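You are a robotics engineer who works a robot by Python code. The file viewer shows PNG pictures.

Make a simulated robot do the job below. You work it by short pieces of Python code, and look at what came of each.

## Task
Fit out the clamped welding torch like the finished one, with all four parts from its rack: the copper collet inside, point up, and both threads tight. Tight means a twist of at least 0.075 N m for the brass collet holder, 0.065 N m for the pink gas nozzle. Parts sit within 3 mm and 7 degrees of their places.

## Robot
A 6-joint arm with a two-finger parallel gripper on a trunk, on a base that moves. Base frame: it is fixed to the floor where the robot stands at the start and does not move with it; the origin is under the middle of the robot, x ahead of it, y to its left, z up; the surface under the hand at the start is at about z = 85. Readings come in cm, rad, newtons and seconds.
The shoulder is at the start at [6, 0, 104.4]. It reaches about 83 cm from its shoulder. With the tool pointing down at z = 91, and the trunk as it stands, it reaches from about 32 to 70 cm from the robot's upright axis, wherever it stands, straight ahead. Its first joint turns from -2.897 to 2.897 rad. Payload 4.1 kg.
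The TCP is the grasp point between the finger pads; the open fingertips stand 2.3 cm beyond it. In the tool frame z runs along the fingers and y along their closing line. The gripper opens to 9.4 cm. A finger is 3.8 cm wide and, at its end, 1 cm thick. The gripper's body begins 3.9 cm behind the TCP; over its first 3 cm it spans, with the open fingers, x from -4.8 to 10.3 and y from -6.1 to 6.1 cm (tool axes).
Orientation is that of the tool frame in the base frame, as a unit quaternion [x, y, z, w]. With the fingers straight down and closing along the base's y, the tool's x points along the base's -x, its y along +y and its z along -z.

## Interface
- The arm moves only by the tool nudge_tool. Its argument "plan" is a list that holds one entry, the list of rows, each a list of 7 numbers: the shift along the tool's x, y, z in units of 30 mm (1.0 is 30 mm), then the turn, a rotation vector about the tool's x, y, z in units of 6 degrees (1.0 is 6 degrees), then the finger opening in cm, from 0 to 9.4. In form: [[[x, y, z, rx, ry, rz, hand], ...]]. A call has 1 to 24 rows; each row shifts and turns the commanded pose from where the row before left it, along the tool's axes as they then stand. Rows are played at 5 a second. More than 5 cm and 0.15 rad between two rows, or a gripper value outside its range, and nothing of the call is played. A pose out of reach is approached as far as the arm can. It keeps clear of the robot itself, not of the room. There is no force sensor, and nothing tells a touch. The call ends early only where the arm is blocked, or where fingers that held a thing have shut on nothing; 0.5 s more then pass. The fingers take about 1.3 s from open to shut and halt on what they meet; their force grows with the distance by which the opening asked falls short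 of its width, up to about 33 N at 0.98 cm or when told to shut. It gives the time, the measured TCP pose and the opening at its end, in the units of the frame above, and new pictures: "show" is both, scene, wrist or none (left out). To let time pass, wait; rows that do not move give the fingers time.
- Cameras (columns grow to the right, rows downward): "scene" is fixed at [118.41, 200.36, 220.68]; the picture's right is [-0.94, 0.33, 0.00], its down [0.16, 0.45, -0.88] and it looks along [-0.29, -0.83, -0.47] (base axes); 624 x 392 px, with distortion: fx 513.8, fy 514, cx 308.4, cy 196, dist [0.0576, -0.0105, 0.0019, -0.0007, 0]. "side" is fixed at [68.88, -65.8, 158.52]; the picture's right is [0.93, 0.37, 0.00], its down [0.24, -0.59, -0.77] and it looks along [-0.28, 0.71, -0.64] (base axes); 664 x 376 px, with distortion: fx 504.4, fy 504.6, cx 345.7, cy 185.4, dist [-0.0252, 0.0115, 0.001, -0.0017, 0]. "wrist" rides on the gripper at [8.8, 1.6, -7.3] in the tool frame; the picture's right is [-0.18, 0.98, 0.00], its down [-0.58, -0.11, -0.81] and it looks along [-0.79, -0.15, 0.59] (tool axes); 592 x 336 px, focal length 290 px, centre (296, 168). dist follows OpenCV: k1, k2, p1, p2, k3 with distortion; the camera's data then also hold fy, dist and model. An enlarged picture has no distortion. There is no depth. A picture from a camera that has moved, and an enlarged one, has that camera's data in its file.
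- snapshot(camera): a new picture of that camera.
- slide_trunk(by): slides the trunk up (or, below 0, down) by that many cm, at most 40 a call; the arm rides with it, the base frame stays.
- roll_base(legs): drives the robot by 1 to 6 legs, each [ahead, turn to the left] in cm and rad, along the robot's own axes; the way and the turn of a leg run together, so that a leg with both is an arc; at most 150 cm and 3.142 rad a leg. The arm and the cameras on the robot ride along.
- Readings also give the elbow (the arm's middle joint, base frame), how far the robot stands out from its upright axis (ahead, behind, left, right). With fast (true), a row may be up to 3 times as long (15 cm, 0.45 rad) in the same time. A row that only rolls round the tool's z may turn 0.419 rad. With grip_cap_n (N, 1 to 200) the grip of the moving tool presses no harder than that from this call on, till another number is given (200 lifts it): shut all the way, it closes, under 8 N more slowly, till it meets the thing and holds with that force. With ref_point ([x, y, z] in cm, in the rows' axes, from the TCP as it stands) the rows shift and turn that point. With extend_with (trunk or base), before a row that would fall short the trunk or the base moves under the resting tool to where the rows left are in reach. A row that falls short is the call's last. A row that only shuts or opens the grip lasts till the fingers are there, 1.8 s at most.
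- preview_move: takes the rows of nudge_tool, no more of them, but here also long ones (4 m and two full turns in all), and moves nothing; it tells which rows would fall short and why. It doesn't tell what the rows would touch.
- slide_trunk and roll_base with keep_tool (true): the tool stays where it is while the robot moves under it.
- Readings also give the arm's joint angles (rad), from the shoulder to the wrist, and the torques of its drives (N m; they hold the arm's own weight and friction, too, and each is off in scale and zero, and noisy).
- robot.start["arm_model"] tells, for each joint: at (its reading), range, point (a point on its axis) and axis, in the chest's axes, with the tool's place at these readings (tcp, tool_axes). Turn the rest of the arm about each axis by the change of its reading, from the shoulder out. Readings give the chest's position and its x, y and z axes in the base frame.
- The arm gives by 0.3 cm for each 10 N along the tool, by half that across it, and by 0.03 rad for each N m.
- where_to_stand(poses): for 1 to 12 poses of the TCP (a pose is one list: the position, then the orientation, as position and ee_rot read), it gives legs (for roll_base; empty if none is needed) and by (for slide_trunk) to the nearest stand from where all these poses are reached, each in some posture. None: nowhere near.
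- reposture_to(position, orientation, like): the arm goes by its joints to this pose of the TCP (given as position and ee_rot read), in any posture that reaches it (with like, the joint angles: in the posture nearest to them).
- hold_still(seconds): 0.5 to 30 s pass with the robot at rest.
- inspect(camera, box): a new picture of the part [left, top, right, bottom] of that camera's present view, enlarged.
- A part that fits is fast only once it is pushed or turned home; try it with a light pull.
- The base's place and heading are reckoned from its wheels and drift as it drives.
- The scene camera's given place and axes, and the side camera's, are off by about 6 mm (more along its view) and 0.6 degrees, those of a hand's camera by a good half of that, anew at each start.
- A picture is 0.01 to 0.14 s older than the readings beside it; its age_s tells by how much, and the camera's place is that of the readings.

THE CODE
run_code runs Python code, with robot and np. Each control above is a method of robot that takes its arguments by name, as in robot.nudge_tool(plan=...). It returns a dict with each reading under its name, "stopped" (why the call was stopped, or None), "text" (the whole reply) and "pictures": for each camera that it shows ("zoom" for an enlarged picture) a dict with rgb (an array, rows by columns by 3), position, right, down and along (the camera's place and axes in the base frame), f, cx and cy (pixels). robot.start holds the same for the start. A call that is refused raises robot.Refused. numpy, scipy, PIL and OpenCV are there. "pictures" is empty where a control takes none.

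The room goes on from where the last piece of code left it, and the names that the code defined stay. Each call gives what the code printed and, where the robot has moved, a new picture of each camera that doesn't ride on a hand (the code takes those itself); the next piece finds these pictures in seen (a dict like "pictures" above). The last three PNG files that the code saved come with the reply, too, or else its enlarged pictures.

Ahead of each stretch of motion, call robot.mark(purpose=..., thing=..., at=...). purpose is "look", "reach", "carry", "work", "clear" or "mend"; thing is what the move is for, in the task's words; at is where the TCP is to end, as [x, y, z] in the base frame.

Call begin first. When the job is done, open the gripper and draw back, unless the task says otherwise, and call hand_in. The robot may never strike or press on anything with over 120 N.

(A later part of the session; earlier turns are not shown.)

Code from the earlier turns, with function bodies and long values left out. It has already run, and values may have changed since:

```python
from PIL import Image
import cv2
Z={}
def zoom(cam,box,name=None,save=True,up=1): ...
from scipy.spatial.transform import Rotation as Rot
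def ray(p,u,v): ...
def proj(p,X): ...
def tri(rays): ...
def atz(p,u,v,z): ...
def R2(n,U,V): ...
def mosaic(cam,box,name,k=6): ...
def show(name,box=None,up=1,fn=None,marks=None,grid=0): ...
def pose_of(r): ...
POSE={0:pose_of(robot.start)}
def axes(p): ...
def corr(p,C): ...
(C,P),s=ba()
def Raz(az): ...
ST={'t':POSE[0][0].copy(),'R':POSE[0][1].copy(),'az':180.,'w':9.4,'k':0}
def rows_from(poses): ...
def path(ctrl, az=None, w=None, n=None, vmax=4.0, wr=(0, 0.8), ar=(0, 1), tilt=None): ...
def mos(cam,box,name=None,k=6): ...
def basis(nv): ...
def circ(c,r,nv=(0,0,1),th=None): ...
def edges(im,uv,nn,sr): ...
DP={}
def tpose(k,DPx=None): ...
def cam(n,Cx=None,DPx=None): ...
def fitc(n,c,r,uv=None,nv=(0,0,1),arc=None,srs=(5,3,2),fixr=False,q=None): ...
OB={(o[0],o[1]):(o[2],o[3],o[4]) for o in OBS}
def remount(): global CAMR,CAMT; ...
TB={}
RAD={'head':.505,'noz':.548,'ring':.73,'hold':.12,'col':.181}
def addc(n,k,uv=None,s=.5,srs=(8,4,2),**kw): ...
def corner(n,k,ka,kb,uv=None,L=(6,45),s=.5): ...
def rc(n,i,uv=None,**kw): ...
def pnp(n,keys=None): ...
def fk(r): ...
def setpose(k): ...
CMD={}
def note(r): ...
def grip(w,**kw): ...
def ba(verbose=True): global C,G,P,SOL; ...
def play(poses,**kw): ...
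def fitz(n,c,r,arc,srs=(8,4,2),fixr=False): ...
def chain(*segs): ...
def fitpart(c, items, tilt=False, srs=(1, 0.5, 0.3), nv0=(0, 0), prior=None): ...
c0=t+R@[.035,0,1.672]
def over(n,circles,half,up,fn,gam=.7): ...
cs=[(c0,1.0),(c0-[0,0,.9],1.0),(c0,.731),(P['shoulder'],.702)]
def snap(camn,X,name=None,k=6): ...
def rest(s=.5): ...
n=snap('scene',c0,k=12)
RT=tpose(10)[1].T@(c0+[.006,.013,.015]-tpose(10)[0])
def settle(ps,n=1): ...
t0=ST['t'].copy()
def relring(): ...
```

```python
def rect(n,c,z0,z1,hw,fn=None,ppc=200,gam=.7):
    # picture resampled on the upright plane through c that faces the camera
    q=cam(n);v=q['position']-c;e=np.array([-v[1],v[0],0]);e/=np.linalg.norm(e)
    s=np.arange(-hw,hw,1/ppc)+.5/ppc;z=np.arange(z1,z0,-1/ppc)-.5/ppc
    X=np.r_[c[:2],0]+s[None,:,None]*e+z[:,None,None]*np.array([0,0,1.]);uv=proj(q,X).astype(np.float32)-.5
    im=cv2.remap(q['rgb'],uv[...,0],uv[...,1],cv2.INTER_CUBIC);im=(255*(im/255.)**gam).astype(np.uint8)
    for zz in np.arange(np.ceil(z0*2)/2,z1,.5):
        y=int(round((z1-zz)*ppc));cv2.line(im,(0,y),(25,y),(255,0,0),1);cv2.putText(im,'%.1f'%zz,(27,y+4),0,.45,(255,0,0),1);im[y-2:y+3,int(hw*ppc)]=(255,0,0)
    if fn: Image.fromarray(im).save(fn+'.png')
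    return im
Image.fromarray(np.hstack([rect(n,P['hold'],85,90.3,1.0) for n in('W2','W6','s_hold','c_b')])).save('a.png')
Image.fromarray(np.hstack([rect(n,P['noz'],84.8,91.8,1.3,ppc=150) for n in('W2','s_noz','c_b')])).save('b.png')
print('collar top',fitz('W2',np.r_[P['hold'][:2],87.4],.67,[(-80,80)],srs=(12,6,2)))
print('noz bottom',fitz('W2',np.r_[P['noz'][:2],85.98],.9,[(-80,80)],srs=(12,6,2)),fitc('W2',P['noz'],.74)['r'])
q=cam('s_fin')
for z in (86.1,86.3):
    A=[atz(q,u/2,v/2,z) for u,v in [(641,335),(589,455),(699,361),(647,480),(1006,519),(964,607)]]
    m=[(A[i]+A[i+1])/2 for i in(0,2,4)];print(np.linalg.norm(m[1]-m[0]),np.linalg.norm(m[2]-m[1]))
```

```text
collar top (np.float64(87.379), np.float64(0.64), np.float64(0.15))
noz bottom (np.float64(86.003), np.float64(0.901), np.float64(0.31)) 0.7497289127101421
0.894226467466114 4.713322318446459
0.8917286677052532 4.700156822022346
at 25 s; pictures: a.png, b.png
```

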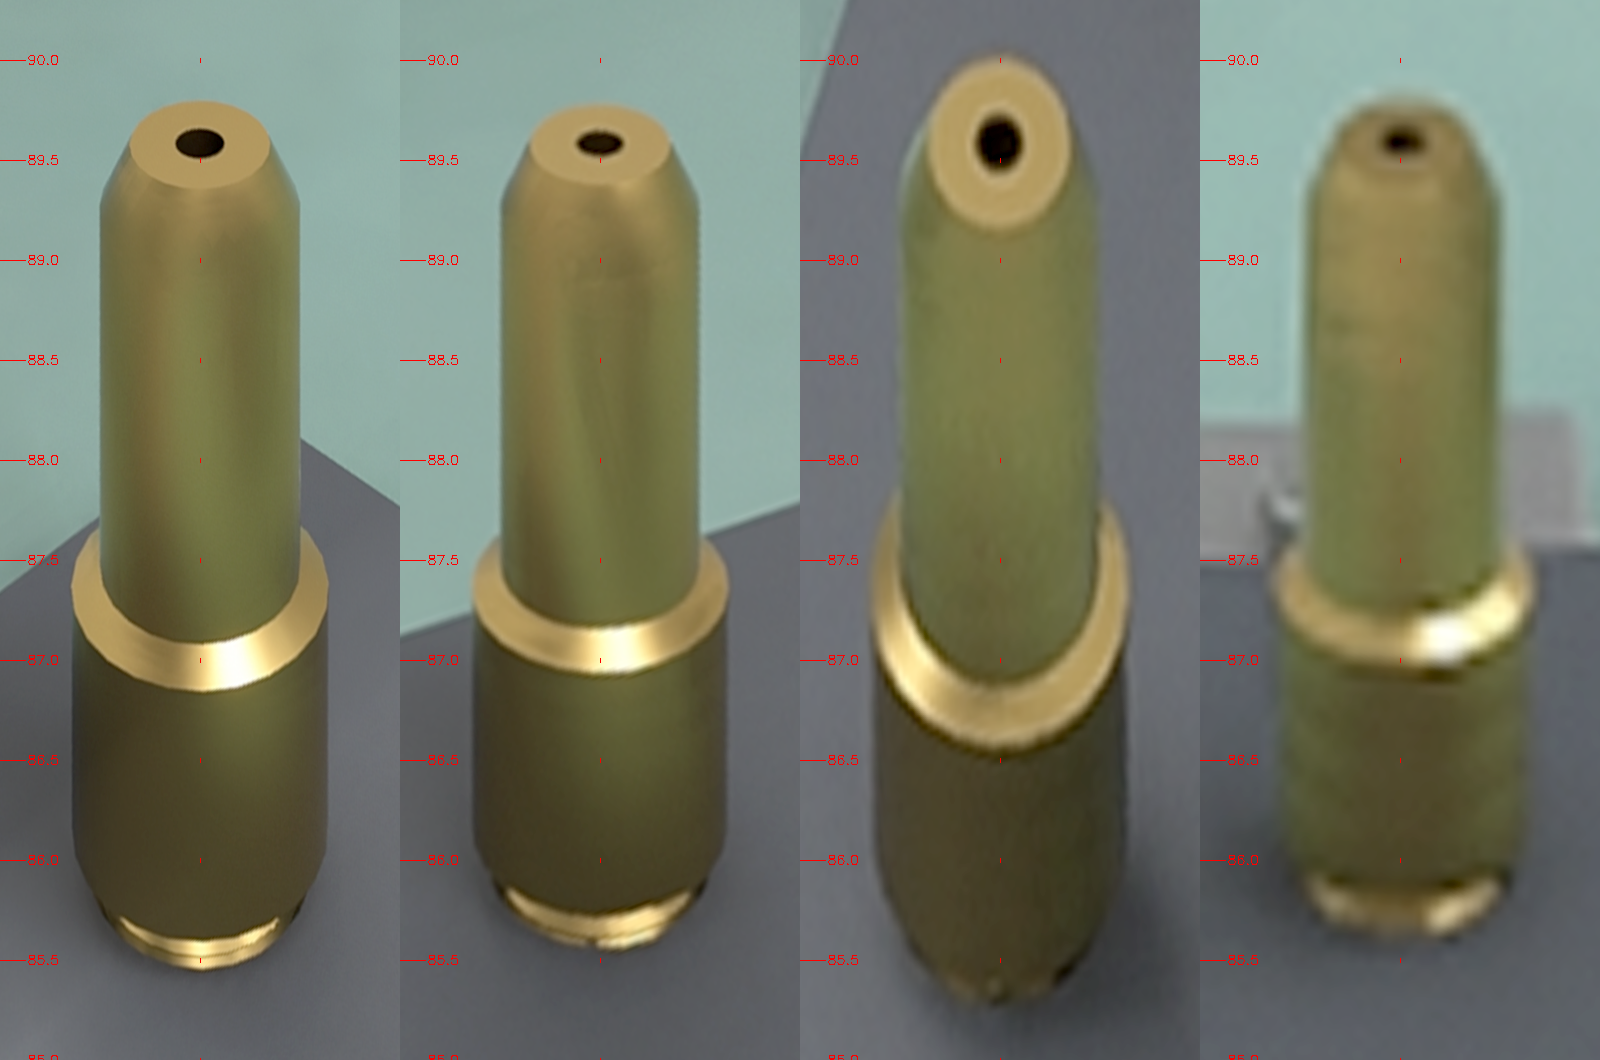

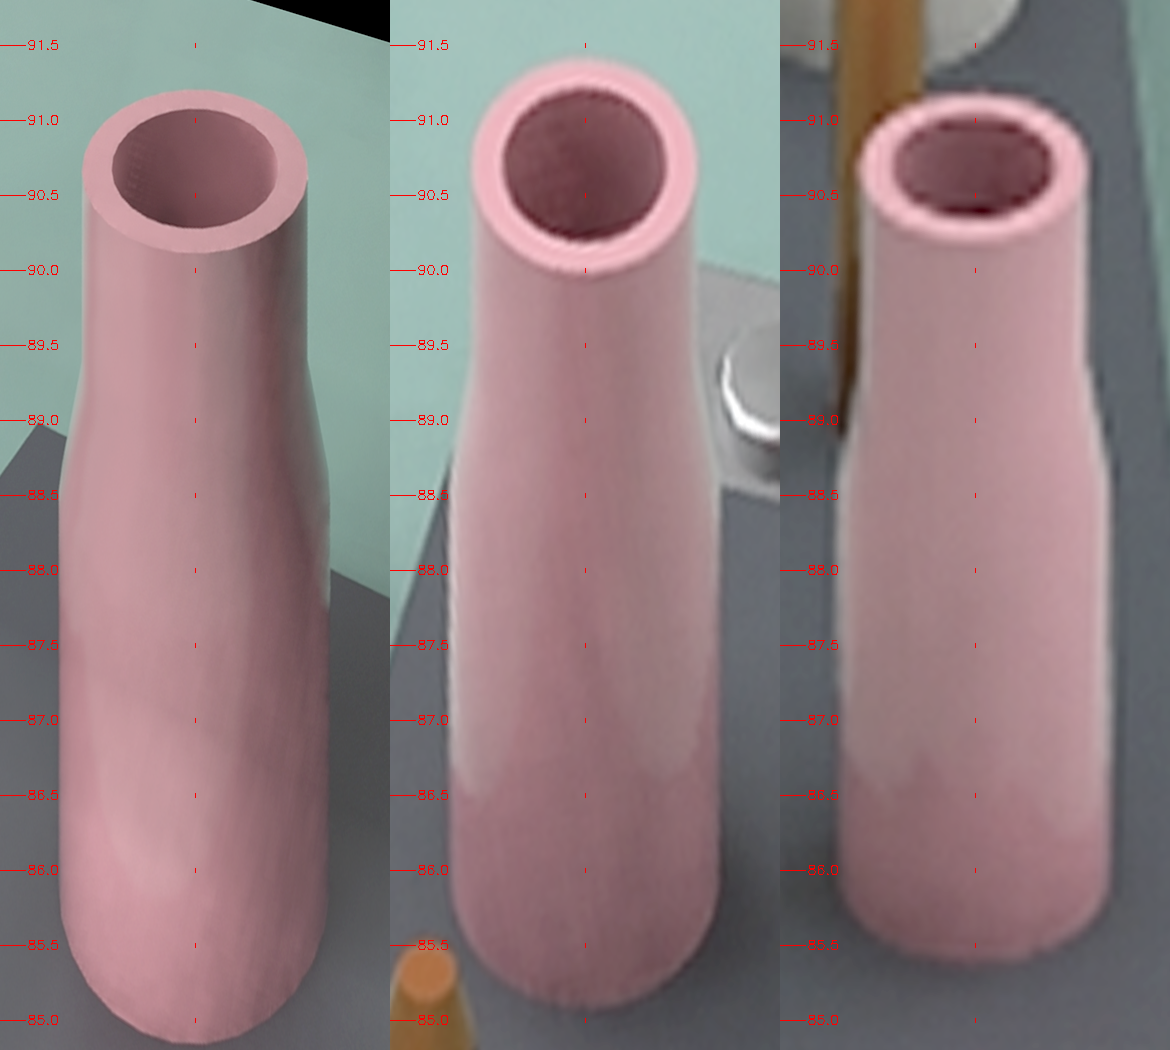

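```python
robot.mark(purpose='clear',thing='white insulator ring',at=[50.2,4.8,99.5])
r=play([(ST['t']+[0,0,.3],ST['R'],0),(ST['t']+[0,0,.3],ST['R'],2.8)])
robot.mark(purpose='reach',thing='brass collet holder',at=[60.59,-9.1,89.95])
x,y,z=ST['t'];X,Y=60.55,-9.13
ps=path([[x,y,99],[x,y,102],[X,Y,101],[X,Y,93],[X,Y,89.98]],az=335,w=2.4,wr=(.3,.8),ar=(.1,.8),vmax=3)
r=play(settle(ps))
n=mos('wrist',[100,20,592,200]);show(n,up=.45);n=mos('side',[370,185,480,320]);show(n,up=1.3)
```

```text
k 14 t 26.1 read [50.23, 4.82, 95.93] pos [50.265  4.819 95.928] err [ 0.063  0.002 -0.052] roterr(deg) [ 0.003 -0.017 -0.073] w 2.75 stop None
   q [-0.11, 0.41, 0.0, 1.826, 0.0, 0.904, -1.424] tau [0.02, -11.47, -0.14, -4.83, -0.08, 0.14, 0.08] chest [0.06, 0.03, 104.34]
k 15 t 29.6 read [60.58, -9.12, 90.01] pos [60.563 -9.167 89.94 ] err [ 0.013 -0.037 -0.04 ] roterr(deg) [-0.017  0.227 -0.205] w 2.47 stop None
   q [0.166, 0.819, 0.0, 1.333, -0.002, 0.995, -2.866] tau [-0.04, -15.16, -0.12, -4.83, -0.07, 0.05, 0.1] chest [0.06, 0.02, 104.35]
at 30 s; pictures: scene, side, W15.png, S15.png
```

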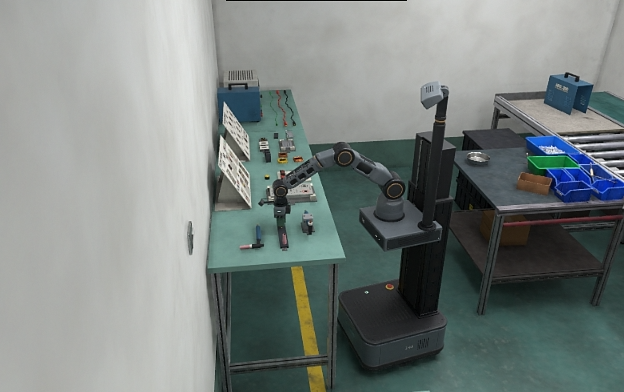

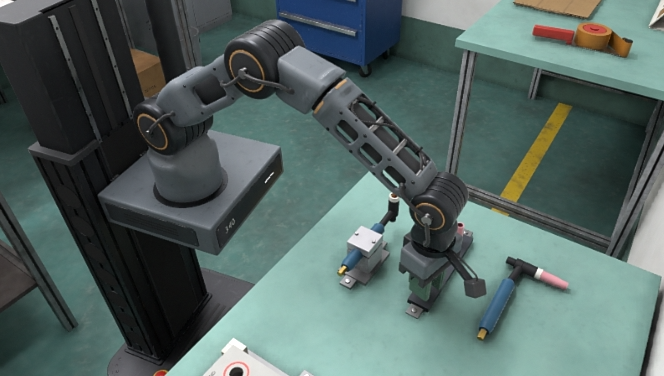

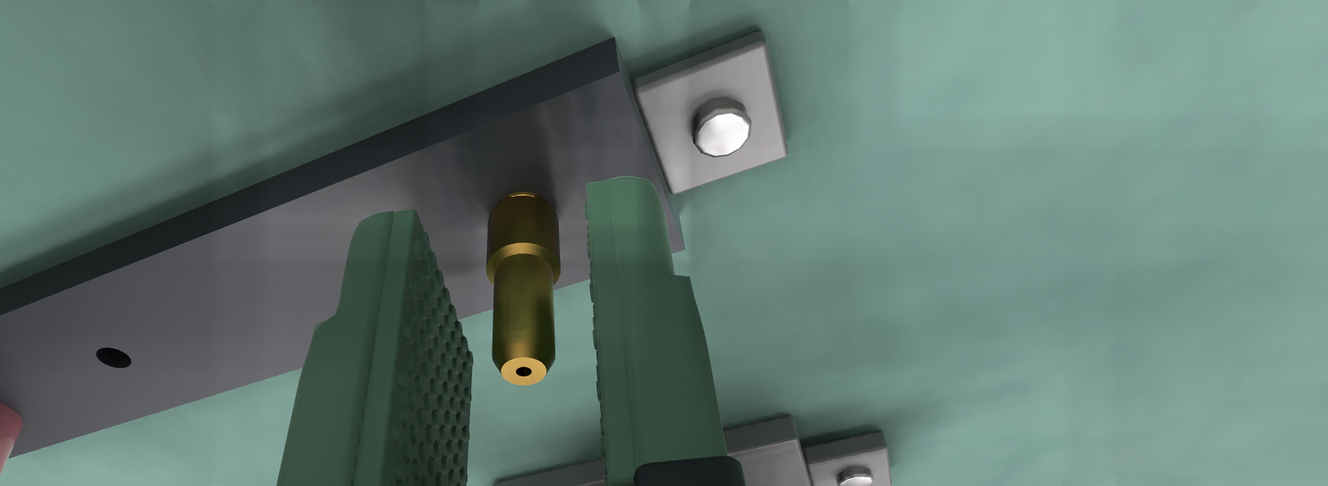

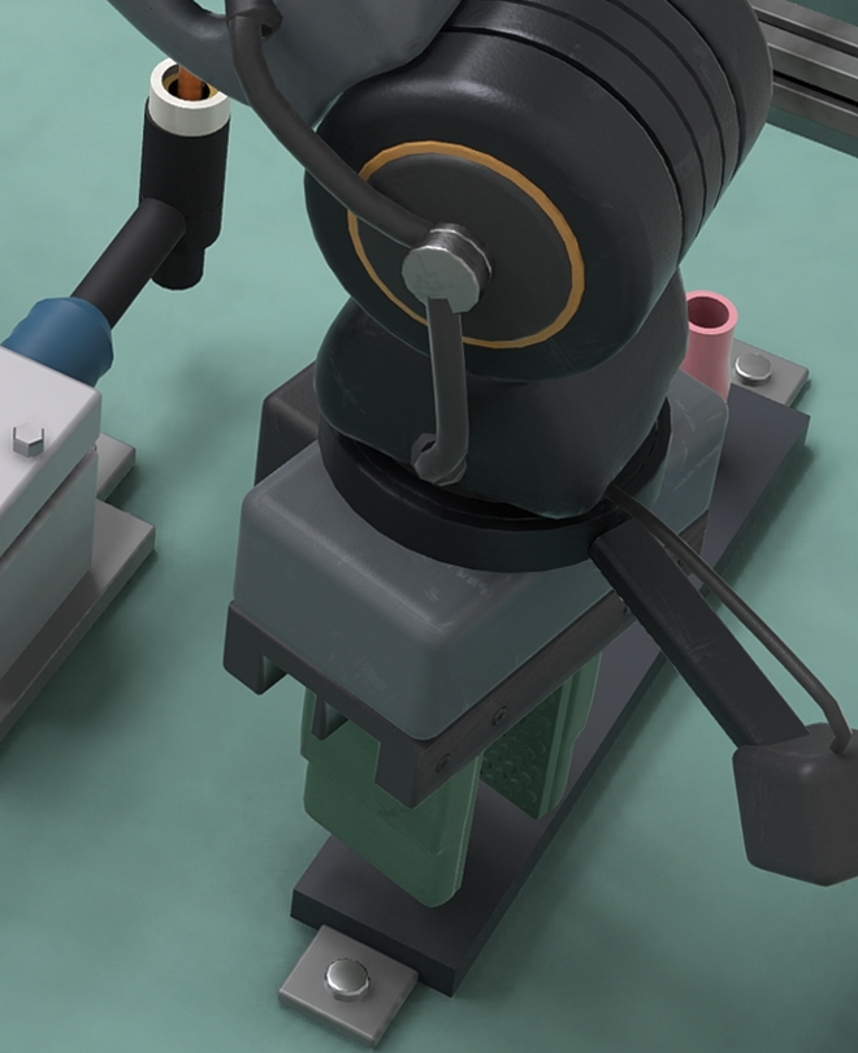

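```python
for (k,n),v in list(TB.items()):
    if n in('S1','S5','S6','S8','S10'): TB[k,n]=(v[0],v[1],1.8)
addc('W15','hold',(524/.45,371.5/.45),srs=(4,2,2));rc('W15',2,(618/.45,73/.45));rc('W15',1,(685/.45,250/.45),L=(5,25))
OB['rbolt1','W15']=(724/.45,133/.45,4)
P['chole']=np.array([62.63,.69,85.98]);RAD['chole']=.365
addc('W15','chole',(114/.45,358/.45),srs=(4,2,2));addc('W8','chole',(629/.55,582/.55),srs=(4,2,2),s=1)
for k,u,v in [('b1pp',443.5,763.5),('b2pp',500,717)]: TB[k,'S15']=(u/1.3,v/1.3,.8)
ba()
t,R=tpose(15);print('holder in tool',R.T@(P['hold']-t),'world',P['hold']-t)
```

```text
hold W15 uv [1164.37   826.013] vs pred [14.464 -0.307] r 0.121 mad 0.07
rackc2 W15 [1377.005  159.2  ] vs pred [15.83  -1.507]
rackc1 W15 [1526.18   553.873] vs pred [14.805 -1.089]
chole W15 uv [252.958 795.669] vs pred [ 8.019 -0.985] r 0.361 mad 0.12
chole W8 uv [1143.748 1058.396] vs pred [-0.062  0.803] r 0.361 mad 0.09
side [-0.446  0.174 -0.885 -0.007  0.003 -0.002 -0.   ] [0.129 0.148 0.165 0.001 0.001 0.001 0.002]
scene [ 0.18   0.052  0.279  0.002 -0.003  0.007 -0.002] [0.365 0.434 0.381 0.001 0.002 0.001 0.002]
wrist [ 0.581  0.151  0.119 -0.004  0.002 -0.008 -0.001] [0.023 0.011 0.064 0.001 0.001 0.001 0.001]
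{'lx': 0.646, 'ly': -4.873, 'lz': -7.564, 'a': 0.993, 'b': 1.561, 'c': -3.334, 'e': 2.617, 'y1': 3.935, 'y2': 2.161, 'h': -4.836, 'f': 1.844, 'g': 0.081, 'g2': 0.428, 'tz': 2.295}
head [50.212  4.786 94.097] [0.019 0.018 0.065]
hold [60.587 -9.119 89.584] [0.019 0.021 0.065]
ring [61.409 -3.804 86.888] [0.019 0.018 0.065]
noz [63.275  5.325 90.688] [0.022 0.02  0.065]
rackc1 [ 58.119 -11.167  85.979] [0.02  0.022 0.065]
4 [ 50.288   4.728 100.856] dp [0.008 0.019 0.009] [ 0.014  0.008 -0.017] vs cmd [ 0.028  0.028 -0.044] [-0.01   0.095  0.047]
5 [50.267  4.809 97.629] dp [ 0.005  0.001 -0.008] [-0.013 -0.002 -0.002] vs cmd [ 0.063  0.04  -0.061] [-0.025  0.167  0.019]
6 [50.272  4.814 96.822] dp [-0.031 -0.003  0.029] [-0.002  0.006 -0.018] vs cmd [0.068 0.044 0.132] [-0.019  0.086  0.033]
8 [61.458 -3.768 88.56 ] dp [-0.022 -0.051 -0.012] [0.003 0.003 0.008] vs cmd [ 0.048  0.032 -0.02 ] [ 0.005  0.052 -0.048]
10 [50.17   4.76  97.009] dp [ 0.019 -0.014  0.006] [-0.008 -0.003  0.001] vs cmd [-0.002 -0.015  0.009] [ 0.026  0.067 -0.053]
15 [60.608 -9.096 89.933] dp [ 0.044  0.071 -0.006] [ 0.013 -0.009 -0.016] vs cmd [ 0.058  0.034 -0.047] [-0.004  0.218 -0.221]
holder in tool [-0.008  0.028  0.35 ] world [-0.021 -0.022 -0.349]
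at 30 s; pictures: none, as the robot has not moved
```

```python
r=grip(0,grip_cap_n=20)
assert .7<r['width']<1.1
robot.mark(purpose='carry',thing='brass collet holder',at=[50.21,4.79,98.6])
x,y,z=ST['t'];X,Y=50.19,4.775
ps=path([[x,y,92],[x,y,101],[X+1,Y-1.3,103.8],[X,Y,102.5],[X,Y,101.15]],az=353,ar=(.2,.85),vmax=2.6)
for p_ in ps: print(p_[0])
r=play(settle(ps))
n=mos('wrist',[230,10,592,180]);show(n,up=.6);show(snap('side',P['head']+[0,0,1.5]),[232,70,432,290],4,'b');show(snap('scene',P['head']+[0,0,1.5],k=12),[232,110,392,270],5,'c')
```

```text
k 16 t 31.0 read [60.58, -9.11, 89.99] pos [60.574 -9.163 89.928] err [ 0.024 -0.033 -0.052] roterr(deg) [-0.06   0.234 -0.205] w 0.91 stop None
   q [0.166, 0.819, 0.0, 1.333, -0.002, 0.993, -2.866] tau [0.02, -14.9, -0.17, -5.04, -0.06, 0.09, 0.03] chest [0.06, 0.02, 104.35]
[60.55  -9.13  90.345]
[60.55 -9.13 91.44]
[60.55  -9.13  93.264]
[60.55  -9.13  95.672]
[60.392 -8.917 98.05 ]
[59.562 -7.799 99.981]
[ 58.337  -6.15  101.223]
[ 56.979  -4.321 101.996]
[ 55.574  -2.429 102.488]
[ 54.157  -0.522 102.88 ]
[ 52.733   1.393 103.204]
[ 51.297   3.318 103.353]
[ 50.383   4.524 102.559]
[ 50.2     4.762 101.514]
[ 50.19    4.775 101.15 ]
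k 17 t 34.4 read [50.32, 4.76, 101.14] pos [ 50.262   4.766 101.093] err [ 0.072 -0.009 -0.057] roterr(deg) [-0.135 -0.088  0.122] w 0.91 stop None
   q [-0.108, 0.332, 0.0, 1.772, -0.003, 1.038, -2.911] tau [0.68, -10.93, -0.2, -5.36, -0.01, 0.14, 0.03] chest [0.07, 0.02, 104.35]
at 34 s; pictures: scene, side, W17.png, b.png, c.png
```

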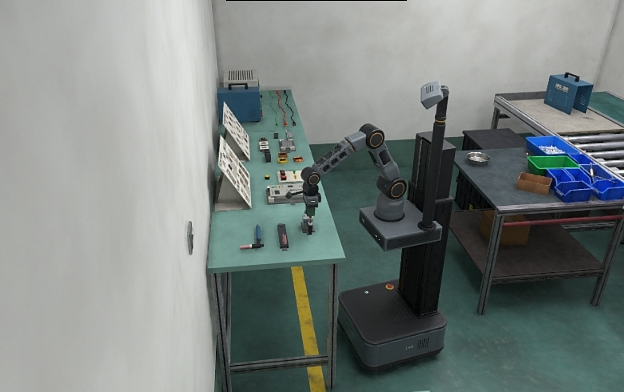

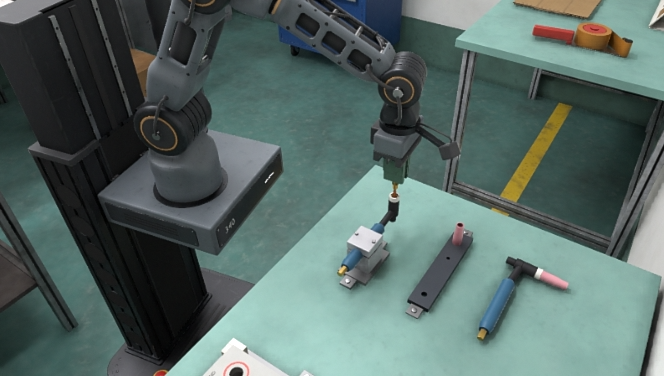

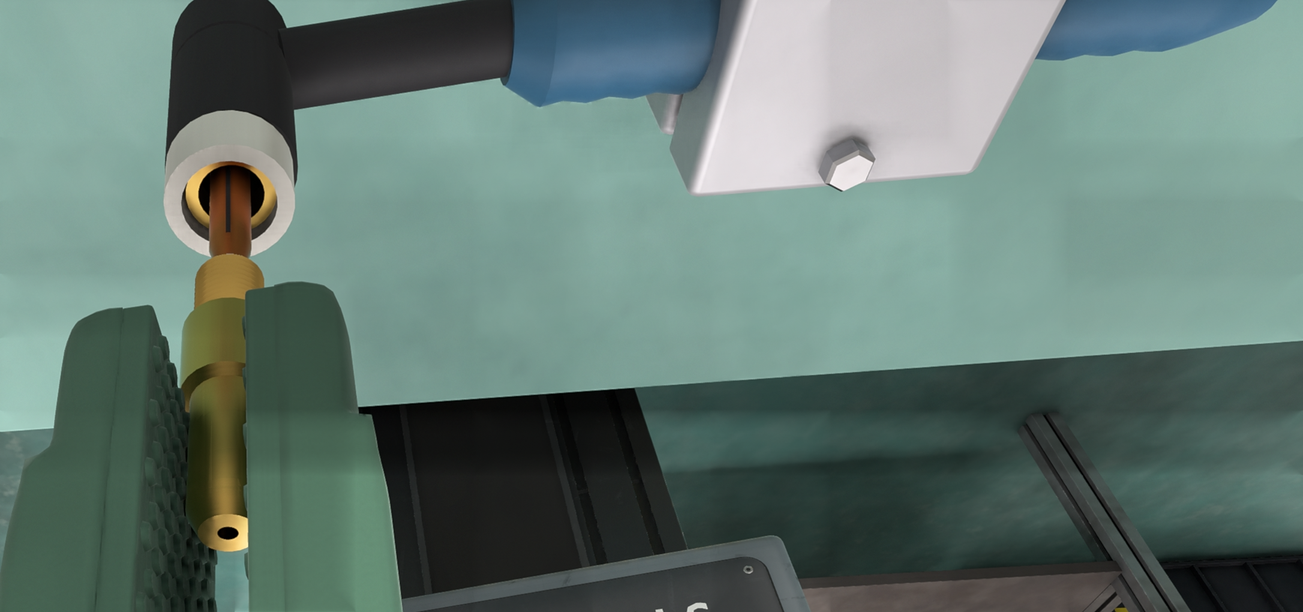

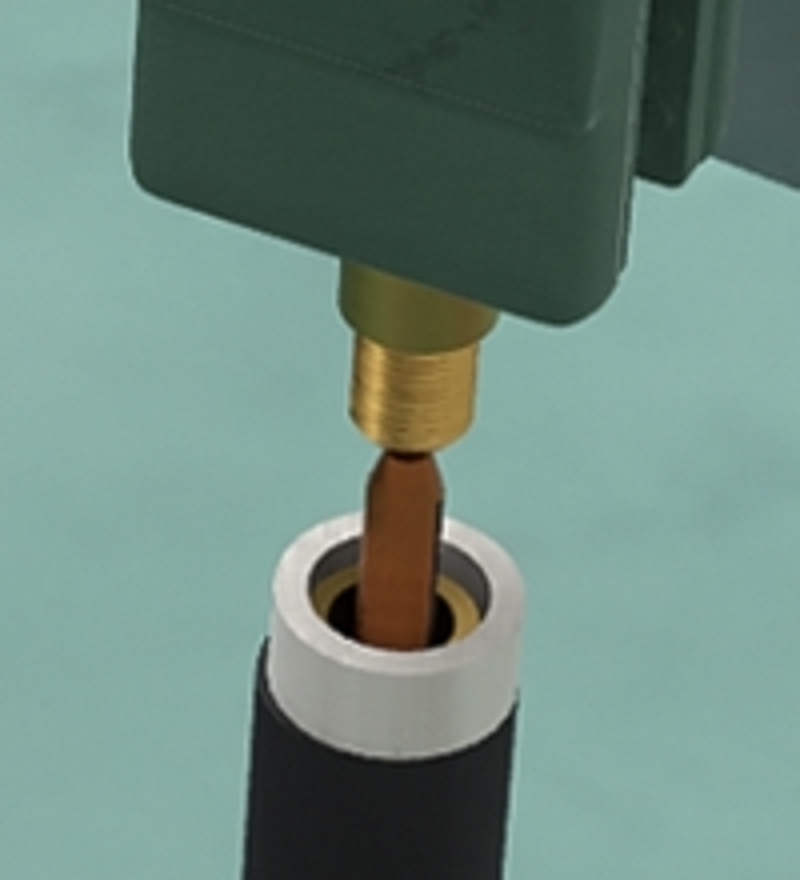

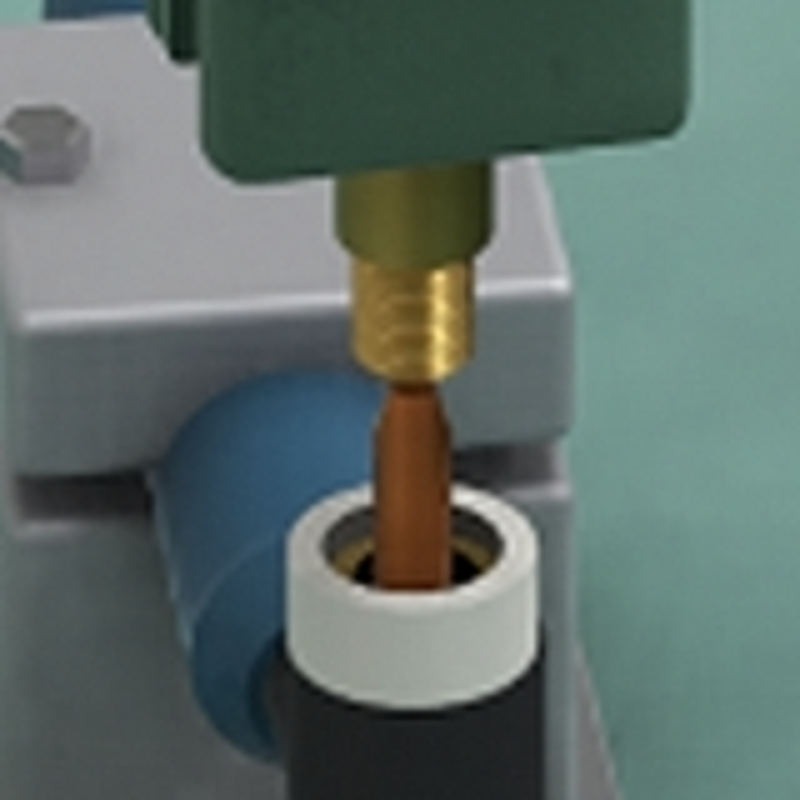

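```python
P['ring2']=P['head']+[0,0,.3];RAD['ring2']=.73
addc('W17','ring2',(231/.6,200/.6),arc=[(-140,-40),(40,140)],srs=(4,2,2));addc('sz17','ring2',arc=[(-140,140)],srs=(2,1.5),s=.3);addc('cz17','ring2',arc=[(-140,140)],srs=(2,1.5),s=.5)
addc('W17','head',(232/.6,190/.6),arc=[(-125,-60),(60,125)],srs=(4,2,2),fixr=True,s=.7)
OB['boltL','W17']=(849/.6,172.5/.6,1.5)
ba(False);t,R=tpose(17);print(t,t-CMD[17][0],P['head'],P['ring2'])
t15,R15=tpose(15);HT=R15.T@(P['hold']-t15)
f=fitc('W17',t+R@HT,.12,(228/.6,533/.6));print('holder top in tool',HT,R.T@(f['c']-t),f['c']-P['head'])
Image.fromarray(np.hstack([rect(n,P['head'],93.5,98.5,1.1,gam=.9) for n in('W17','sz17','cz17')])).save('a.png')
def sil(n,c,z0,z1,r,sr=.12,sides=(-1,1)):
    q=cam(n);v=q['position']-c;e=np.array([-v[1],v[0],0]);e/=np.linalg.norm(e);out=[]
    for sg in sides:
        X=np.r_[c[:2],0]+sg*r*e+np.outer(np.linspace(z0,z1,15),[0,0,1]);uv=proj(q,X);d=(proj(q,X+.01*e)-uv)/.01;L=np.linalg.norm(d,axis=1)
        ed,g=edges(q['rgb'],uv,d/L[:,None],max(1.5,sr*L.mean()));out.append(sg*r+np.median(((ed-uv)*d).sum(1)/L**2))
    print('sil',n,(z0,z1),'e',e[:2],'edges',np.round(out,3),'mid',round(np.mean(out),3));return e,np.mean(out)
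for n in('W17','sz17','cz17'):
    sil(n,P['head'],96.4,96.65,.49);sil(n,P['head'],95.1,95.5,.32)
```

```text
ring2 W17 uv [382.472 341.033] vs pred [ 2.365 -6.965] r 0.732 mad 0.13
ring2 sz17 uv [331.858 217.757] vs pred [ 1.613 -0.152] r 0.729 mad 0.06
ring2 cz17 uv [314.492 219.241] vs pred [-0.776  0.556] r 0.728 mad 0.09
head W17 uv [385.824 325.372] vs pred [ 5.711 -3.271] r 0.505 mad 0.42
[ 50.268   4.809 101.129] [ 0.078  0.034 -0.021] [50.21   4.776 94.094] [50.256  4.794 94.397]
holder top in tool [-0.008  0.028  0.35 ] [-0.013 -0.007  0.336] [0.047 0.04  6.699]
sil W17 (96.4, 96.65) e [0.296 0.955] edges [-0.588  0.524] mid -0.032
sil W17 (95.1, 95.5) e [0.296 0.955] edges [-0.293  0.33 ] mid 0.018
sil sz17 (96.4, 96.65) e [0.968 0.251] edges [-0.447  0.527] mid 0.04
sil sz17 (95.1, 95.5) e [0.968 0.251] edges [-0.268  0.347] mid 0.039
sil cz17 (96.4, 96.65) e [-0.944  0.33 ] edges [-0.504  0.469] mid -0.018
sil cz17 (95.1, 95.5) e [-0.944  0.33 ] edges [-0.346  0.278] mid -0.034
at 34 s; pictures: a.png
```

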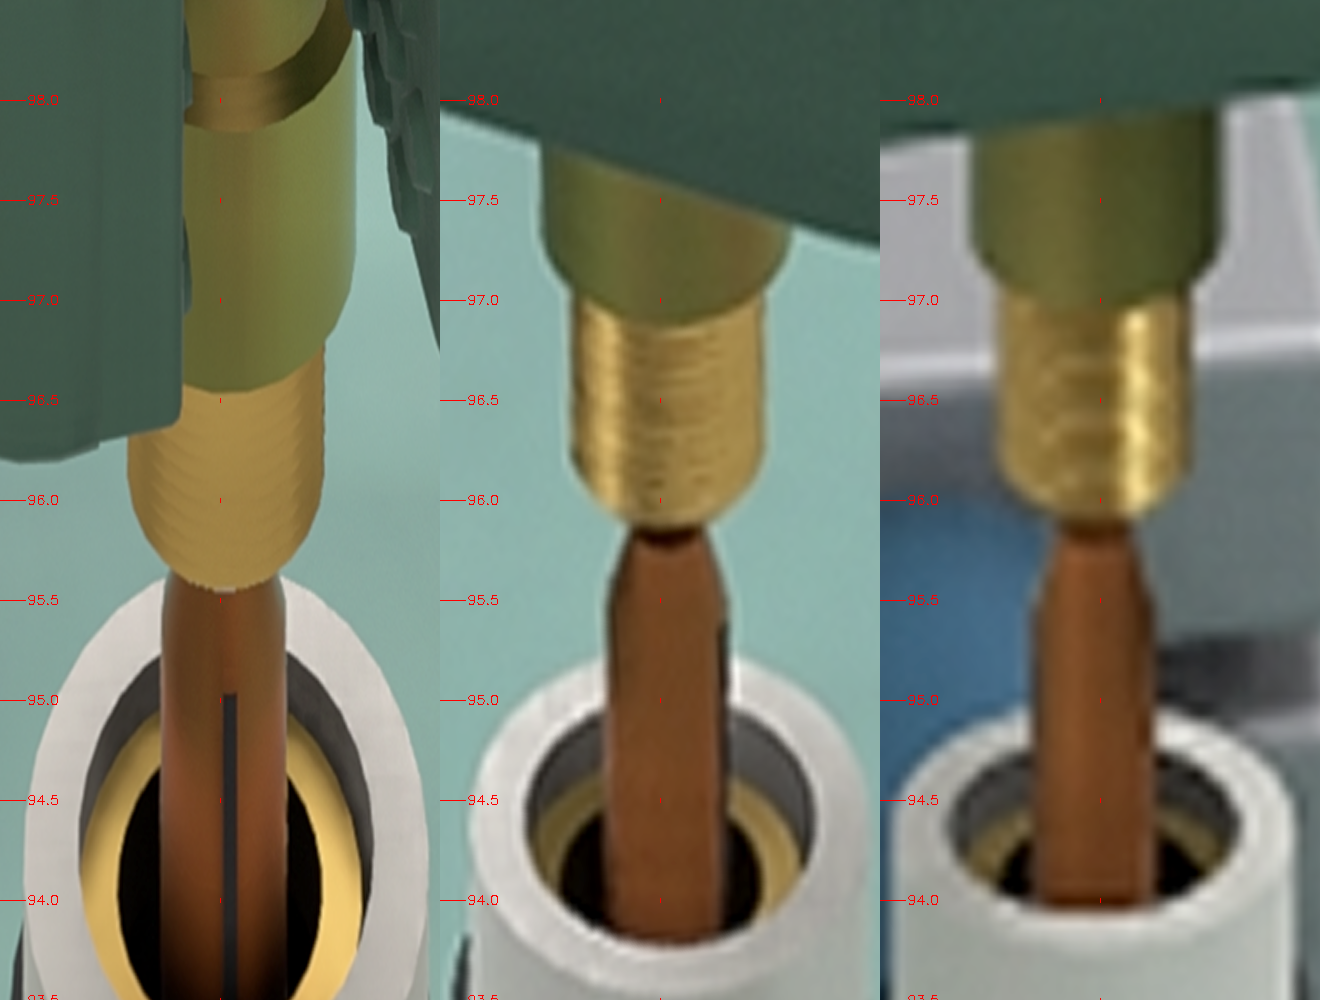

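```python
HT=np.array([-.003,-.004,.345])
t0=ST['t'].copy()
r=play(settle(path([t0+[0,-.01,-.8],t0+[-.022,-.024,-2.1]],n=7)))
def look3(z0=93.2,z1=97.5,hw=1.3,zc=1.0):
    k=ST['k'];n=mos('wrist',[250,40,348,190]);ns=[n,snap('side',P['head']+[0,0,zc]),snap('scene',P['head']+[0,0,zc],k=12)]
    return ns
ns=look3()
f=fitc(ns[0],P['ring2'],1.0,arc=[(-40,80)],srs=(14,6,2),fixr=True);OB['ring2',ns[0]]=(*f['uv'],.5);print(f['mad']);pnp(ns[0]);del OB['ring2',ns[0]]
Image.fromarray(np.hstack([rect(n,P['head'],92.5,97.5,1.2,gam=.9) for n in ns])).save('a.png')
t,R=tpose(ST['k']);f=fitc(ns[0],t+R@HT,.12);print('holder top in tool',R.T@(f['c']-t),f['c']-P['head'])
for n in ns[1:]:
    sil(n,P['head'],94.6,94.8,.49,sr=.07);sil(n,P['head'],92.4,93.0,1.05)
sil(ns[2],P['head'],95.4,95.7,.64)
```

```text
k 18 t 36.2 read [50.2, 4.76, 99.01] pos [50.174  4.744 98.981] err [ 0.006 -0.007 -0.069] roterr(deg) [-0.16  -0.089  0.12 ] w 0.91 stop None
   q [-0.108, 0.36, 0.0, 1.799, -0.002, 0.983, -2.911] tau [-0.02, -10.75, -0.11, -5.02, -0.08, 0.04, 0.05] chest [0.06, 0.03, 104.34]
0.21351356154763584
pnp W18 [50.187  4.795 98.982] rot [-0.15  -0.092  0.12 ] res [-0.1  0.   0.3  1.   0.   0.1 -0.   0. ]
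holder top in tool [-0.011 -0.006  0.334] [-0.033  0.025  4.554]
sil sz18 (94.6, 94.8) e [0.968 0.251] edges [-0.526  0.487] mid -0.02
sil sz18 (92.4, 93.0) e [0.968 0.251] edges [-1.042  1.056] mid 0.007
sil cz18 (94.6, 94.8) e [-0.944  0.33 ] edges [-0.505  0.5  ] mid -0.003
sil cz18 (92.4, 93.0) e [-0.944  0.33 ] edges [-1.141  1.057] mid -0.042
sil cz18 (95.4, 95.7) e [-0.944  0.33 ] edges [-0.627  0.62 ] mid -0.003
at 36 s; pictures: scene, side, a.png
```

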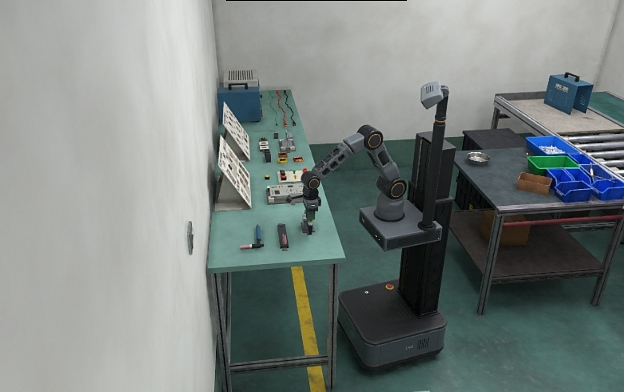

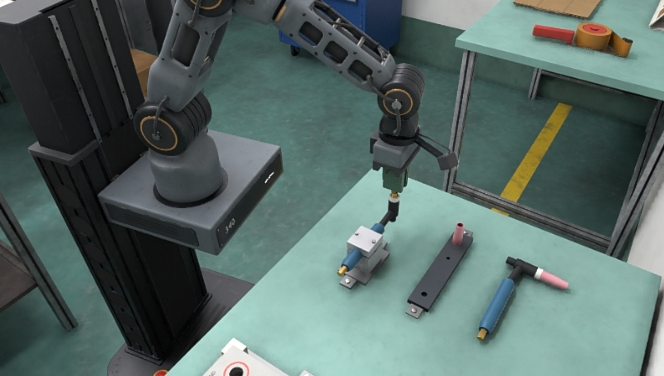

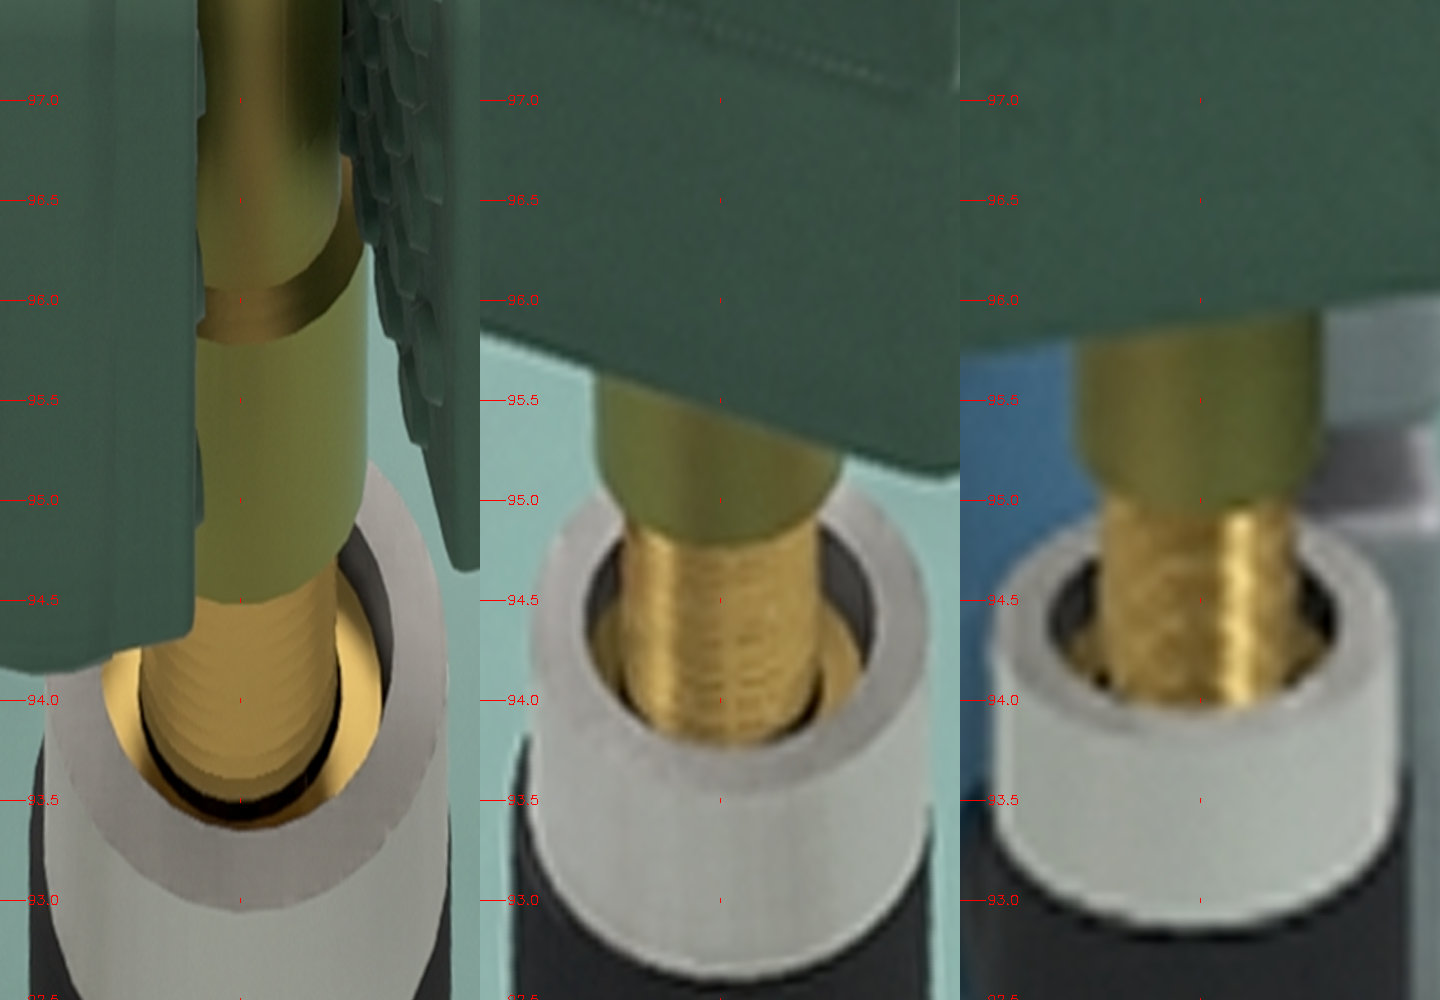

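```python
def state(part='hold',pic=True):
    k=ST['k'];ns=look3();t,R=tpose(k)
    f=fitc(ns[0],t+R@HT,.12,srs=(10,4,2));print('holder top in tool',R.T@(f['c']-t),round(f['mad'],2))
    if pic: Image.fromarray(np.hstack([rect(n,P['head'],92.5,99,1.4,gam=.8,ppc=150) for n in ns])).save('a.png')
    return ns
r=play(settle(path([ST['t']+[0.005,0,-.55]],n=4)))
ns=state()
```

```text
k 19 t 37.4 read [50.22, 4.77, 98.39] pos [50.193  4.762 98.416] err [ 0.02   0.011 -0.084] roterr(deg) [-0.148 -0.059  0.134] w 0.91 stop None
   q [-0.108, 0.368, 0.0, 1.805, -0.003, 0.969, -2.911] tau [-0.08, -10.68, -0.18, -4.94, -0.08, 0.02, 0.07] chest [0.06, 0.03, 104.35]
holder top in tool [-0.011 -0.006  0.335] 0.11
at 37 s; pictures: scene, side, a.png
```

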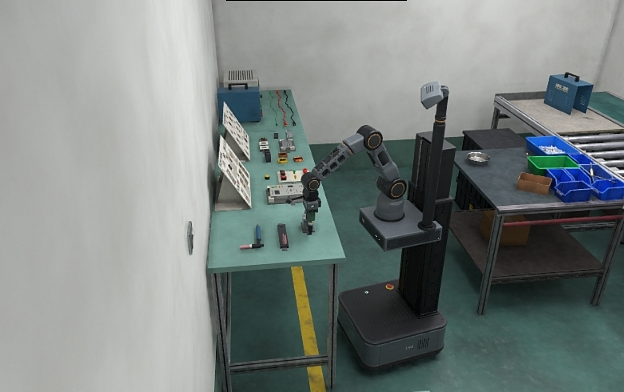

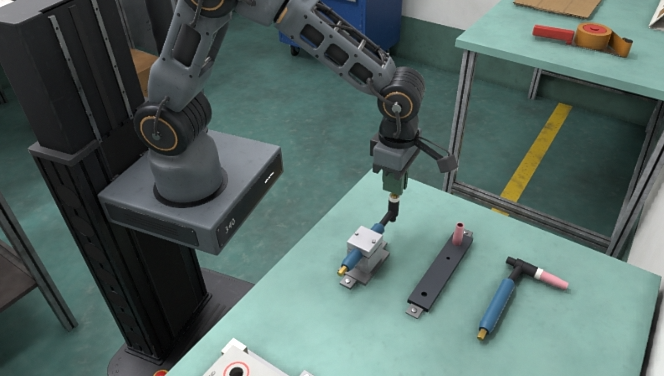

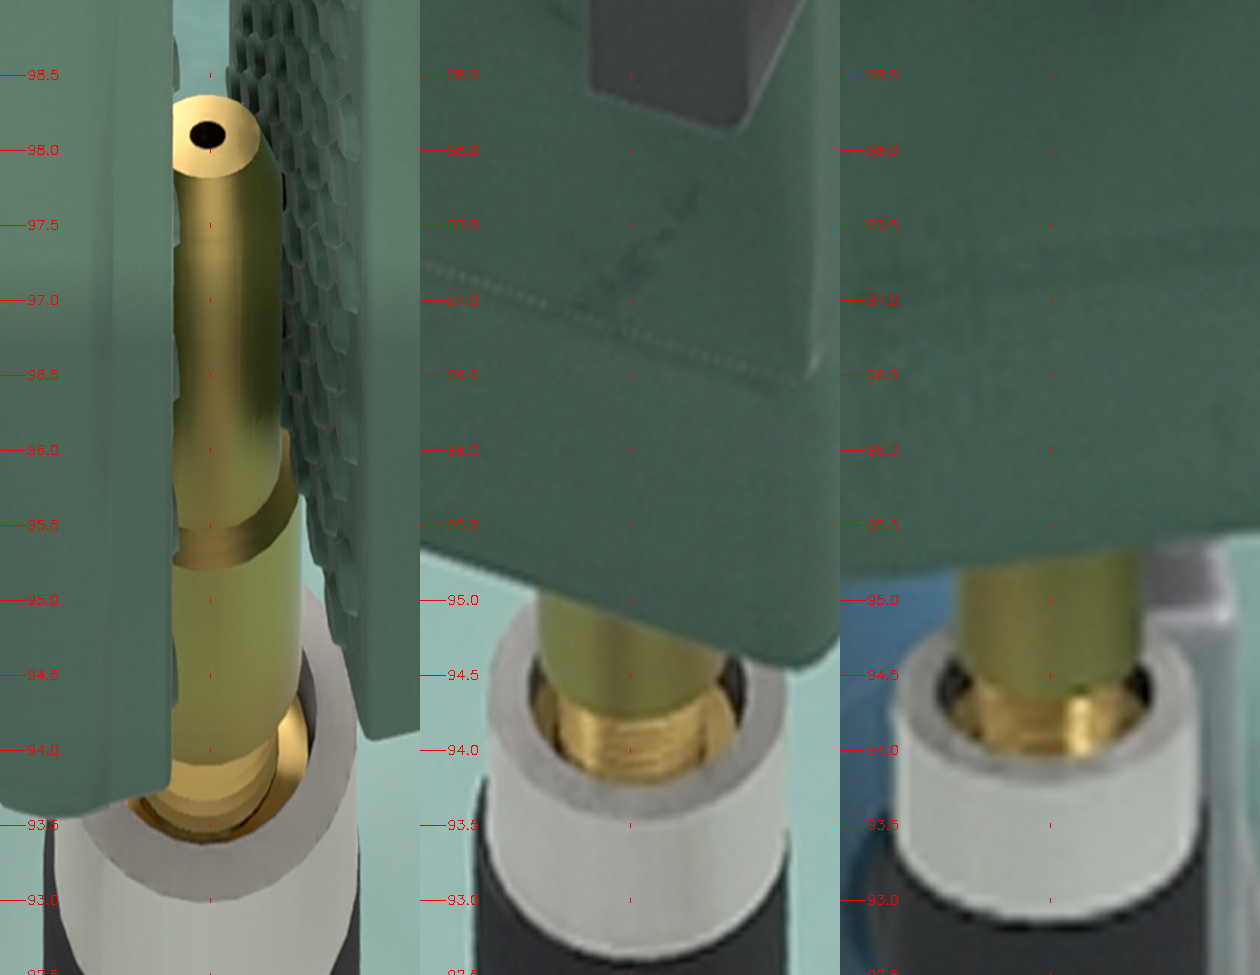

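```python
robot.mark(purpose='work',thing='brass collet holder',at=[50.2,4.78,97.9])
r=play(settle(path([ST['t']+[0.005,0,-.55]],n=4)))
ns=state()
```

```text
k 20 t 38.5 read [50.35, 4.88, 98.23] pos [50.247  4.811 98.204] err [0.069 0.06  0.254] roterr(deg) [-0.102 -0.17   0.082] w 0.91 stop None
   q [-0.108, 0.372, 0.0, 1.806, -0.002, 0.962, -2.911] tau [-0.2, -7.66, -0.19, -3.1, -0.01, -0.12, 0.06] chest [0.01, 0.02, 104.36]
holder top in tool [-0.     0.002  0.35 ] 0.11
at 39 s; pictures: scene, side, a.png
```

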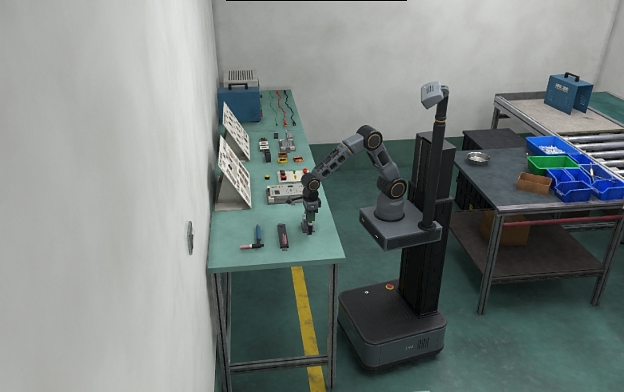

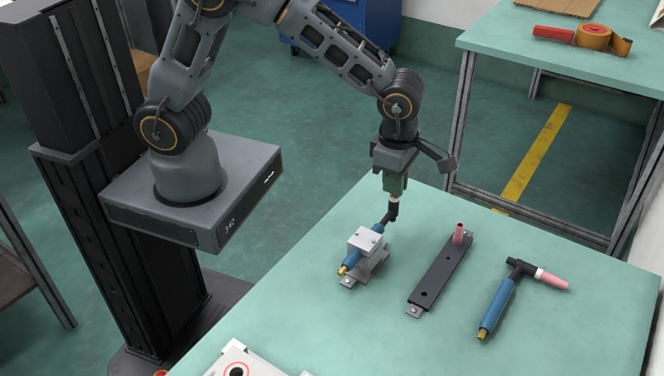

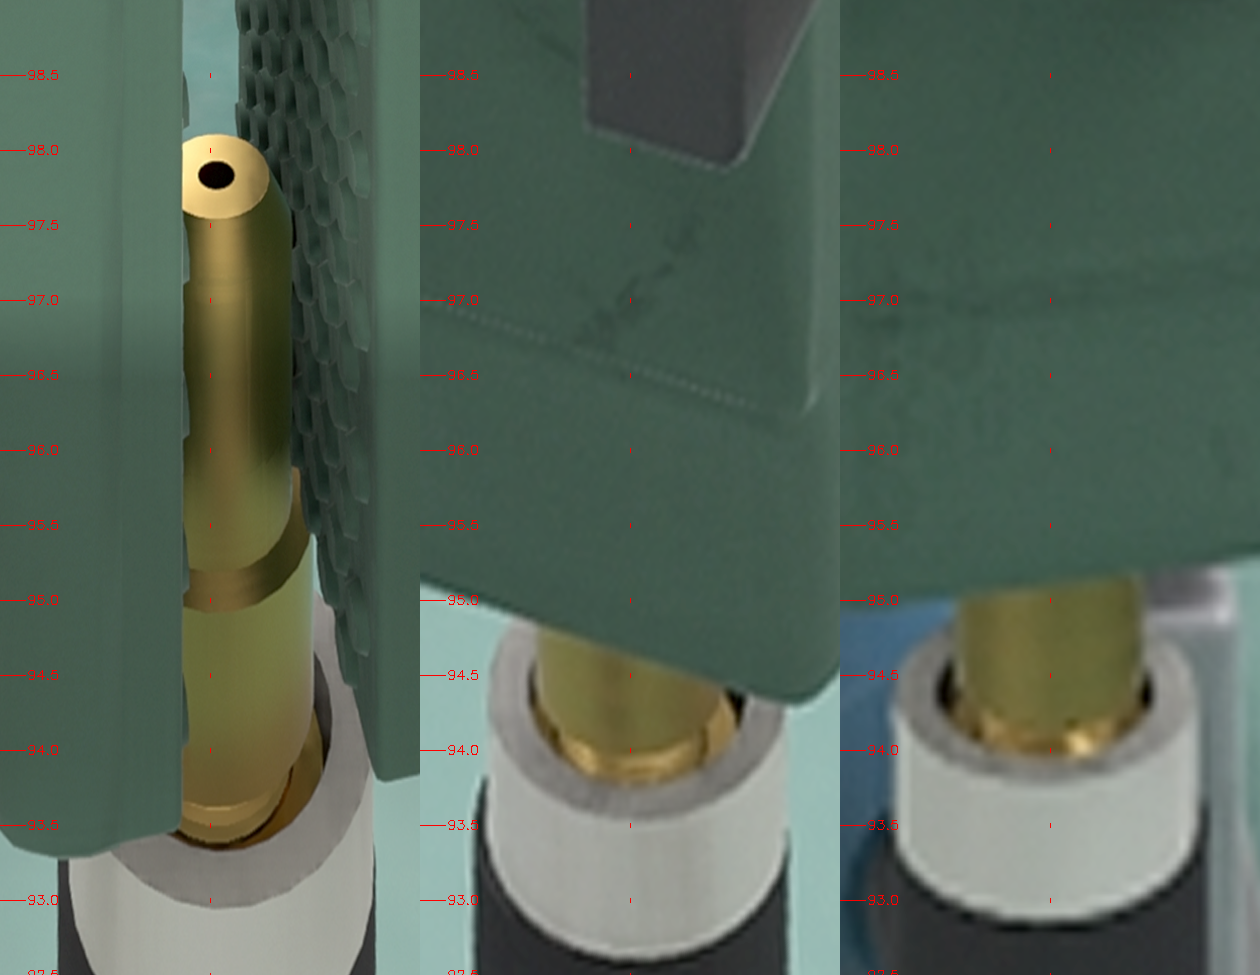

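```python
def rollrows(deg,w,vmax=22.,n=None):
    n=n or max(2,int(np.ceil(abs(deg)/vmax+2)))
    v=np.minimum(1,np.minimum(np.arange(n)+1,n-np.arange(n))/3.);v=v/v.sum()*deg
    return [[0,0,0,0,0,float(x/6),float(w)] for x in v]
def raw(rows,**kw):
    kw.setdefault('show','wrist');rows=[[float(a) for a in x] for x in rows]
    r=robot.nudge_tool(plan=[rows],**kw)
    for x in rows:
        ST['t']=ST['t']+ST['R']@np.array(x[:3])*3;ST['R']=ST['R']@Rot.from_rotvec(np.radians(6)*np.array(x[3:6])).as_matrix();ST['az']-=6*x[5];ST['w']=x[6]
    note(r);return r
def onaxis(n,uv,c):
    o,d=ray(cam(n),*uv);v=(o-c)*[1,1,0];return o+d*((c-o)@v)/(d@v)
def hheight(n):
    t,R=tpose(Z[n]['k'])
    q=cam(n);uv=proj(q,t+R@HT);im=q['rgb'].astype(float).sum(2);u,v=uv.astype(int)
    win=cv2.GaussianBlur(im[v-40:v+40,u-12:u+12],(0,0),5);j,i=np.unravel_index(win.argmin(),win.shape)
    a=fitc(n,t+R@HT,.12,(u-12+i,v-40+j),srs=(6,3,2))
    b=fitc(n,P['ring2'],1.0,arc=[(-8,45)],srs=(14,6,2),fixr=True)
    za=onaxis(n,a['uv'],P['head'])[2];zb=onaxis(n,b['uv'],P['ring2'])[2]
    print(n,'holder top',round(za,3),'ring',round(zb,3),'top if ring at 94.397:',round(za-zb+94.397,3),round(a['r'],3),round(a['mad'],2),round(b['mad'],2),'in tool',R.T@(a['c']-t))
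for n in('W18','W19','W20'): hheight(n)
r=raw(rollrows(333,0)+[[0]*7])
ns=state();hheight(ns[0])
```

```text
W18 holder top 98.679 ring 94.396 top if ring at 94.397: 98.679 0.12 0.1 0.16 in tool [-0.011 -0.006  0.334]
W19 holder top 98.1 ring 94.371 top if ring at 94.397: 98.126 0.12 0.11 0.18 in tool [-0.011 -0.006  0.335]
W20 holder top 97.833 ring 94.314 top if ring at 94.397: 97.916 0.12 0.11 0.26 in tool [-0.     0.002  0.35 ]
k 21 t 42.5 read [50.18, 4.79, 98.09] pos [50.216  4.749 98.124] err [ 0.038 -0.002  0.174] roterr(deg) [-0.135 -0.004  0.203] w 0.91 stop None
   q [-0.108, 0.374, 0.0, 1.806, -0.003, 0.963, 2.899] tau [-0.1, -9.91, -0.24, -3.95, -0.02, -0.05, 0.06] chest [0.04, 0.02, 104.34]
holder top in tool [-0.01   0.001  0.338] 0.09
W21 holder top 97.791 ring 94.375 top if ring at 94.397: 97.814 0.12 0.09 0.16 in tool [-0.01   0.001  0.338]
at 42 s; pictures: scene, side, a.png
```

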